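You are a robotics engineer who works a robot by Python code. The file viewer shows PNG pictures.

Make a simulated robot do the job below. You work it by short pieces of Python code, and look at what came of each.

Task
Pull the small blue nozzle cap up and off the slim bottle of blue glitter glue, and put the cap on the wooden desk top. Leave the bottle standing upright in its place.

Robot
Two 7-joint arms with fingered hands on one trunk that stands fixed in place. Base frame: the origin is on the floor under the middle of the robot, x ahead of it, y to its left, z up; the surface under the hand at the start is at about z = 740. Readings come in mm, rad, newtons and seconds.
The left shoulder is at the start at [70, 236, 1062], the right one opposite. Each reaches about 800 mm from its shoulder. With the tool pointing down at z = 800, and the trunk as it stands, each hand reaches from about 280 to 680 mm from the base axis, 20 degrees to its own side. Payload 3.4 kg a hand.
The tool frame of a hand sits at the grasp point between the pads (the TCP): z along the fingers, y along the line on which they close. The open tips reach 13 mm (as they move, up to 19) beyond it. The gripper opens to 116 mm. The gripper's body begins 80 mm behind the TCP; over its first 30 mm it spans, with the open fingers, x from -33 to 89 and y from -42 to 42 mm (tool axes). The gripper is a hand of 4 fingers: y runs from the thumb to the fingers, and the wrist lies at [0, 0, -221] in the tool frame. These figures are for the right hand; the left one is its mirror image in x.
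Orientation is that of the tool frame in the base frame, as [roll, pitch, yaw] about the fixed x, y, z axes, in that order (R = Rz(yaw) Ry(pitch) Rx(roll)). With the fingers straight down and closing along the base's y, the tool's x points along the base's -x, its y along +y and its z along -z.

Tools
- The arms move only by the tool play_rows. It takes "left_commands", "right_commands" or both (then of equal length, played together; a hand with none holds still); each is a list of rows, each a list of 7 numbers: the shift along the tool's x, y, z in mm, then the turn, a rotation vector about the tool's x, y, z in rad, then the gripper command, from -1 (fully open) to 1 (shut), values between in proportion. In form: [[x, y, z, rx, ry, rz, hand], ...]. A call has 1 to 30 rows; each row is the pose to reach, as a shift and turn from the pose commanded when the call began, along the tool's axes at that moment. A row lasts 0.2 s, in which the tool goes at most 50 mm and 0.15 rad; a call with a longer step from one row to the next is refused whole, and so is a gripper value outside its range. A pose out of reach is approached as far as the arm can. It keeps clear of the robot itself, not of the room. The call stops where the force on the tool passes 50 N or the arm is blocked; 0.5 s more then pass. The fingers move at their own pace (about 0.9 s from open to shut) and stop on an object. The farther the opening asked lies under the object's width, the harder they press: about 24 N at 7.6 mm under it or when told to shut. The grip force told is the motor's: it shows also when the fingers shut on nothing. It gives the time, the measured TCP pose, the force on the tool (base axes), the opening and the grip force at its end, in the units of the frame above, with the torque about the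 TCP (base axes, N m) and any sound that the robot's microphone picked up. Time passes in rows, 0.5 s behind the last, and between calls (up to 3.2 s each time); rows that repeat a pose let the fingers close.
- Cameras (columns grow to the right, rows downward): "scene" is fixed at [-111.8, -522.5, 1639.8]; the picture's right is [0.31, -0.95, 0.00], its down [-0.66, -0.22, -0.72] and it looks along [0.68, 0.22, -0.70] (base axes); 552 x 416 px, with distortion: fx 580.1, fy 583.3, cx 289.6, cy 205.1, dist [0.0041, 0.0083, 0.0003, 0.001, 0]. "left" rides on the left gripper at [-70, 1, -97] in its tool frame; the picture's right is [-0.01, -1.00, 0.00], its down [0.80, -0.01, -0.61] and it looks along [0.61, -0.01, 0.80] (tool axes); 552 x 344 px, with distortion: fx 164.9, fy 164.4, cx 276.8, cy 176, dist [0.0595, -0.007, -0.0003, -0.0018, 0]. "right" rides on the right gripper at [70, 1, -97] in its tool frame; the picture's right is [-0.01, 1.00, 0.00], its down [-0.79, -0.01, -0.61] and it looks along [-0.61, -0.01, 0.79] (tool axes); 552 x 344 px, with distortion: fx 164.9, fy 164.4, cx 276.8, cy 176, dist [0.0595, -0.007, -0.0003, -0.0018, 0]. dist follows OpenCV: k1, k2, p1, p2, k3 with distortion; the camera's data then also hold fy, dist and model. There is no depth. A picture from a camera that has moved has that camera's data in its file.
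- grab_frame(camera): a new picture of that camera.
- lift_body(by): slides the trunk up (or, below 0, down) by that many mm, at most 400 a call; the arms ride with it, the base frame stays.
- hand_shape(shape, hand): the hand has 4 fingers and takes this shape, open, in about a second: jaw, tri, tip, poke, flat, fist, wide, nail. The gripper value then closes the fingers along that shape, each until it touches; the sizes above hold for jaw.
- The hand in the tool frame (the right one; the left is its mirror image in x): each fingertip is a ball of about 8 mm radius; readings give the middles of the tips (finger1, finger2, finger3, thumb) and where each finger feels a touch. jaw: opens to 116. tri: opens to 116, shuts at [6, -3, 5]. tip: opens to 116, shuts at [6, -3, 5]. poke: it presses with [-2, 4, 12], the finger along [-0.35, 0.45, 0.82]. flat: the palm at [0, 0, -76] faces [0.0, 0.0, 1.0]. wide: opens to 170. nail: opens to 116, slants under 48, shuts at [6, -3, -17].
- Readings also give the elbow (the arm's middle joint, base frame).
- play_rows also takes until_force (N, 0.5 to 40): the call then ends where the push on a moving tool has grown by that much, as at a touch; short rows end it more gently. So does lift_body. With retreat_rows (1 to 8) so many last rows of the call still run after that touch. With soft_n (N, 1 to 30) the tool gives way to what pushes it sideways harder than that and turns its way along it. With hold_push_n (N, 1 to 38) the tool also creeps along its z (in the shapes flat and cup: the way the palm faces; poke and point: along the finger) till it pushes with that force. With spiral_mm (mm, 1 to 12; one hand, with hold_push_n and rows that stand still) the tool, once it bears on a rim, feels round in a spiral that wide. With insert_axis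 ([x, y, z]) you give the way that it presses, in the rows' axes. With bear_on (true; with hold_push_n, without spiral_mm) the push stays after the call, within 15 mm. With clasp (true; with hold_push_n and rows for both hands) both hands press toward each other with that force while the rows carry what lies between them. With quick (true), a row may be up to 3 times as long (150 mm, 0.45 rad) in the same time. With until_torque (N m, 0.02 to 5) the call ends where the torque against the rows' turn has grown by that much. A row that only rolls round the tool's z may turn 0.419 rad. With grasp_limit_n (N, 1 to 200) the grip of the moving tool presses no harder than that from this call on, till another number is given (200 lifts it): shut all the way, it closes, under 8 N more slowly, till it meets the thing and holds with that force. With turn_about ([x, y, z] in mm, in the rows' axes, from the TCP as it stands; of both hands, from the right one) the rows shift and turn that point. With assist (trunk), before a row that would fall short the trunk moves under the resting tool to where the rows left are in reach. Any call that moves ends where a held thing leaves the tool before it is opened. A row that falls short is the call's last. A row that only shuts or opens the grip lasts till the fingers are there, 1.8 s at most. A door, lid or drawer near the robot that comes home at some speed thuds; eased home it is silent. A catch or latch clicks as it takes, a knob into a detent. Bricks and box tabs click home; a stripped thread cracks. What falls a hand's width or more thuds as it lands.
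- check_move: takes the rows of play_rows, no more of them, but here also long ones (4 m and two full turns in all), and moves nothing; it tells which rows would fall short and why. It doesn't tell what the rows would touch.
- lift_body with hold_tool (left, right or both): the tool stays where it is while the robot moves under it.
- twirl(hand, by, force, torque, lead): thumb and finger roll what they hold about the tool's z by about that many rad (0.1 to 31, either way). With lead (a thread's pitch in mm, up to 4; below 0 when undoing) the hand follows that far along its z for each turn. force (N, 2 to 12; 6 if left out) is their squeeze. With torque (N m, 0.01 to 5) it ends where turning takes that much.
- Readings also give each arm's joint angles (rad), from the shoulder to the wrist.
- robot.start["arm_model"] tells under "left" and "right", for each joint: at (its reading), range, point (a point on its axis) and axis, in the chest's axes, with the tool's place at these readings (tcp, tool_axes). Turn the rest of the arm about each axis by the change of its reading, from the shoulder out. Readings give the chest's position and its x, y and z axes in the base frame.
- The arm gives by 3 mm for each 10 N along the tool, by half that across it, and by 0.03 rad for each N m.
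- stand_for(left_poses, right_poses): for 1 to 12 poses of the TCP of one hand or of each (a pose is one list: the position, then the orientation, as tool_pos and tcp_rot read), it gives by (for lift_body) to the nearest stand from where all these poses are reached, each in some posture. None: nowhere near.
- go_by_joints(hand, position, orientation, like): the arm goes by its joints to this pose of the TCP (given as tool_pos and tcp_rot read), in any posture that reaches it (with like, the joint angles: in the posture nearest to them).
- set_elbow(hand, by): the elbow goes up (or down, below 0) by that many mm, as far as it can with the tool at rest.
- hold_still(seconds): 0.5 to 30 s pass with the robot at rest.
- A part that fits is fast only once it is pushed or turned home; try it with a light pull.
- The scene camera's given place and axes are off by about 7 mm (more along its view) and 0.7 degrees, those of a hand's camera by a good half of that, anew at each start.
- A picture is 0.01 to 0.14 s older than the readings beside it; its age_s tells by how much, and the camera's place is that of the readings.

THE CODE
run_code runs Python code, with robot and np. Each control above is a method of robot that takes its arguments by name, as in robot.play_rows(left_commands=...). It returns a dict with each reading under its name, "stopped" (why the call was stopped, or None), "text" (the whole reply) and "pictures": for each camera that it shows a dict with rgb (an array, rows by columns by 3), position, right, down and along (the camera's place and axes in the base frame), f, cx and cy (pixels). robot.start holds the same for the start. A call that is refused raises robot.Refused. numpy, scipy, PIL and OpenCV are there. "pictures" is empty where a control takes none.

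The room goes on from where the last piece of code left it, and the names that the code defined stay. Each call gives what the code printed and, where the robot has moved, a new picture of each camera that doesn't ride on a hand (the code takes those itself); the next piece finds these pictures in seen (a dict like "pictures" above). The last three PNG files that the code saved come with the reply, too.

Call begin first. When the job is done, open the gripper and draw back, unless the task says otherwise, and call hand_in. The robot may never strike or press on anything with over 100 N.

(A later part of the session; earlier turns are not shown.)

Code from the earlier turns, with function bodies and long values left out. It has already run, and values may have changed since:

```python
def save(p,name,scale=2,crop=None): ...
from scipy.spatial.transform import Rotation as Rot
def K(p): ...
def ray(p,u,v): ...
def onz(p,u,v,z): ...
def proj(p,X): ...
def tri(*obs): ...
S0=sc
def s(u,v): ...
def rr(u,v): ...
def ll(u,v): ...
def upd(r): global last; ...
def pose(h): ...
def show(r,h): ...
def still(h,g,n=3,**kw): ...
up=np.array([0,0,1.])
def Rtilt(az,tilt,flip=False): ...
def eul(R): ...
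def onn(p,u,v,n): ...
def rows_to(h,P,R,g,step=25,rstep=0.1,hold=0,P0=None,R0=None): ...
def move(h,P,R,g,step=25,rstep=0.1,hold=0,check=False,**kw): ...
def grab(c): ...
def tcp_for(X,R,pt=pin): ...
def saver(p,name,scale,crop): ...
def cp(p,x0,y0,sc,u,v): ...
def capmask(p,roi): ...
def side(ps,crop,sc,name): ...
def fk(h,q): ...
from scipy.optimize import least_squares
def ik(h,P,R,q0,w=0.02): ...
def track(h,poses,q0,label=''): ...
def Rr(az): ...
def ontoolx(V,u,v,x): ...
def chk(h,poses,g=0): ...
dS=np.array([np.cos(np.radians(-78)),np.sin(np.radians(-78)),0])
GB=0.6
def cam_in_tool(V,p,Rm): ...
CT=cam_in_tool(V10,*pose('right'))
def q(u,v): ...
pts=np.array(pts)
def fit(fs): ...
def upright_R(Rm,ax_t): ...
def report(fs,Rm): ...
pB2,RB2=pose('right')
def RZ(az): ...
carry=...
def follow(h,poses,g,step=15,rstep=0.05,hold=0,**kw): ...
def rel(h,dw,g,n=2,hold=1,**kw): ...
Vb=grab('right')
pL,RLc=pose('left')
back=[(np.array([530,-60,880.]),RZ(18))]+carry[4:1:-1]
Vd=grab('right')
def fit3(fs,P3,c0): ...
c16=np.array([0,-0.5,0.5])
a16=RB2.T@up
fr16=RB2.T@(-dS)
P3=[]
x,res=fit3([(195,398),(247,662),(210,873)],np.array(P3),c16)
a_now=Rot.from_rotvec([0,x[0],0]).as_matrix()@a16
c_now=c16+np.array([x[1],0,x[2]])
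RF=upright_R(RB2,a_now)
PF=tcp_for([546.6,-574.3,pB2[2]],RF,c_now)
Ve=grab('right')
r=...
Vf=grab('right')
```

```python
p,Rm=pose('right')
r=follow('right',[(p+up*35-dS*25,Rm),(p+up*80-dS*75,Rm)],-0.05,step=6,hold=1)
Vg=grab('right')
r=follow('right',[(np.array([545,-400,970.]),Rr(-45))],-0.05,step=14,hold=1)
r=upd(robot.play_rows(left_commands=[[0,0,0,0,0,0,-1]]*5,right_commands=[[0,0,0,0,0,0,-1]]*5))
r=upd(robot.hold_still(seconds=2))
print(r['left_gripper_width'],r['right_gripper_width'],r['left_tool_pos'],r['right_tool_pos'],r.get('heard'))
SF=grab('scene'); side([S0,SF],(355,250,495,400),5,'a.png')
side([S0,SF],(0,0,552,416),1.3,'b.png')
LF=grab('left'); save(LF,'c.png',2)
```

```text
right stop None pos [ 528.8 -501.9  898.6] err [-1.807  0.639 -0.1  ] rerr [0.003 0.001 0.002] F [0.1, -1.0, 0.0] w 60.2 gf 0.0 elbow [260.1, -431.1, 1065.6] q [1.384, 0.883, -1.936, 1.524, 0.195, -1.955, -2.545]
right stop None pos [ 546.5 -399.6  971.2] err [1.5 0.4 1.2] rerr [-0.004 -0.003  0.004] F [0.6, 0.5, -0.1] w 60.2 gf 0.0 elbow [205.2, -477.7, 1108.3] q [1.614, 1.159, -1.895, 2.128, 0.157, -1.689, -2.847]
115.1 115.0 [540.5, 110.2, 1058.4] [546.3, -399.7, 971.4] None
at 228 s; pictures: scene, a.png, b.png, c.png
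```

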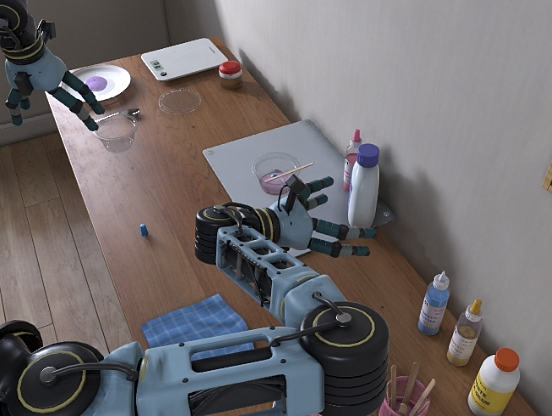

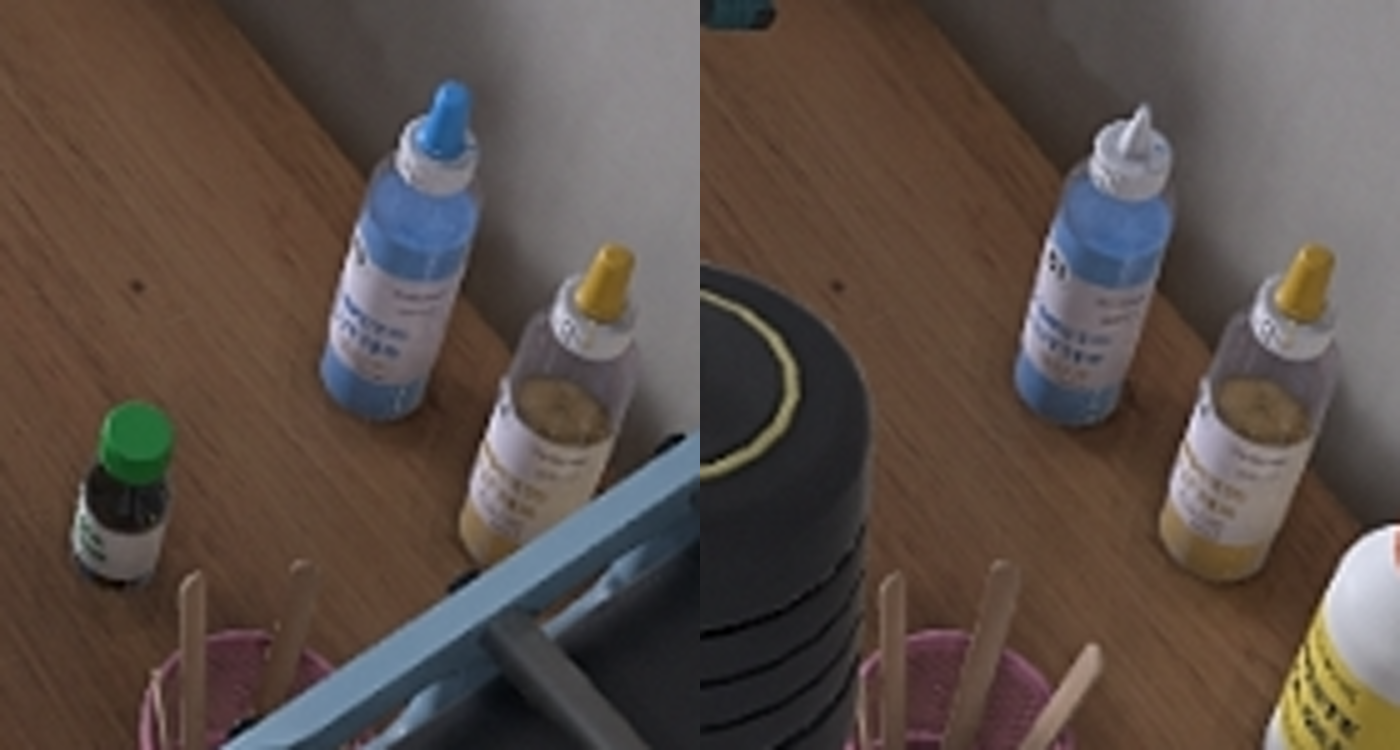

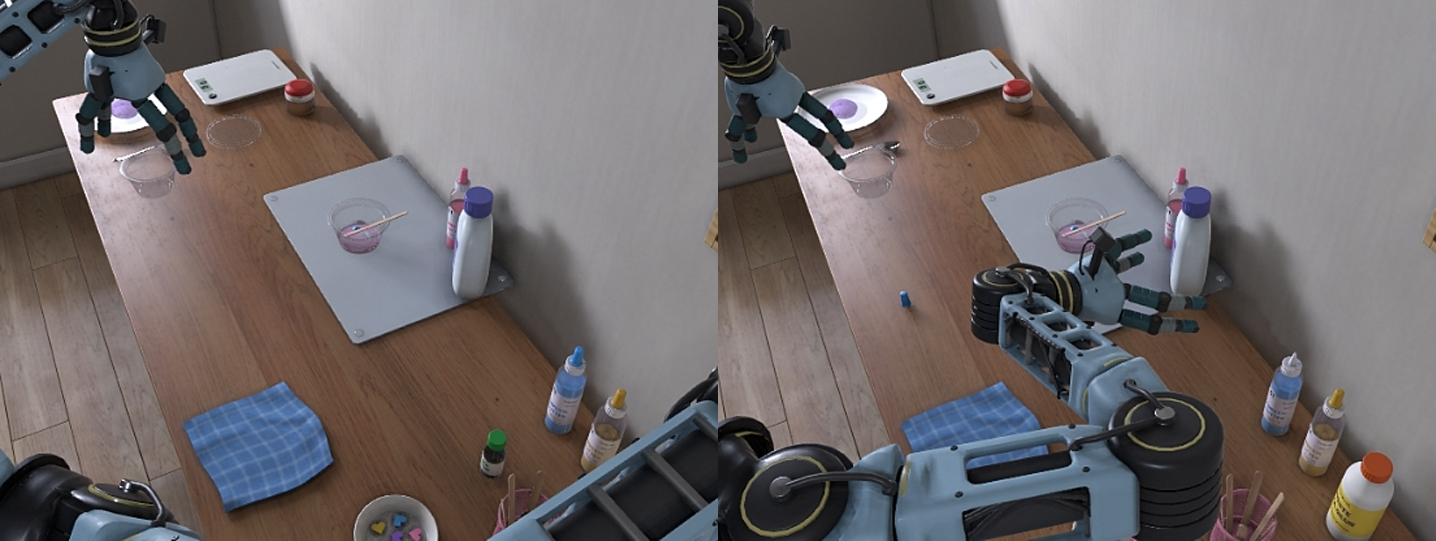

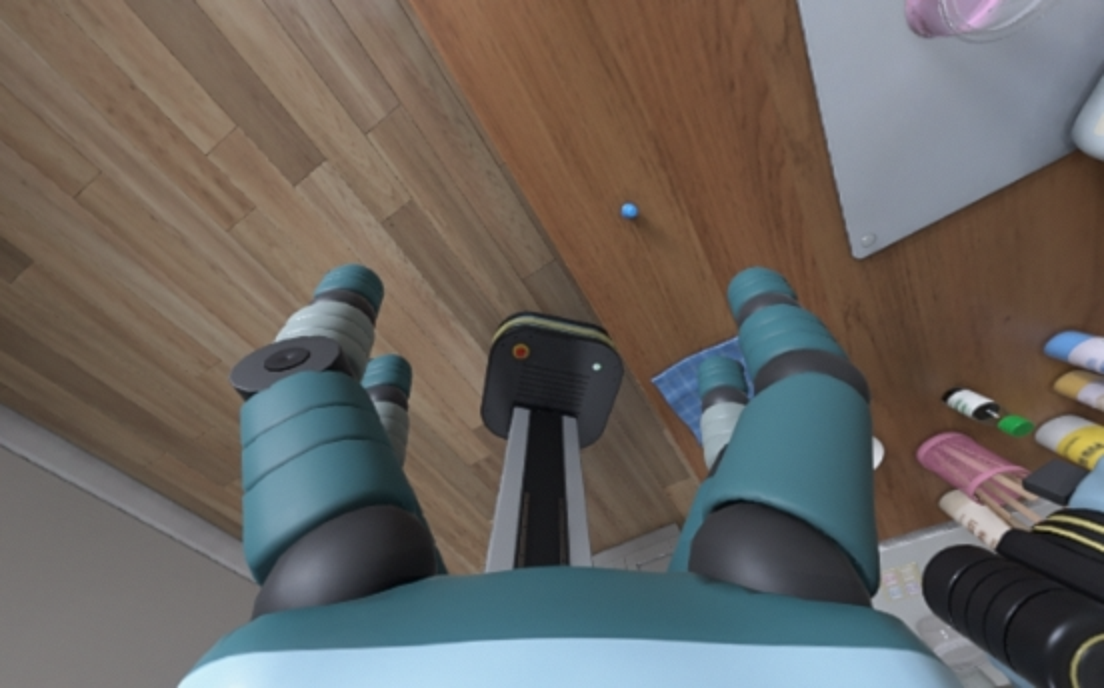

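Request:
hand_in()

```text
Handed in.
```

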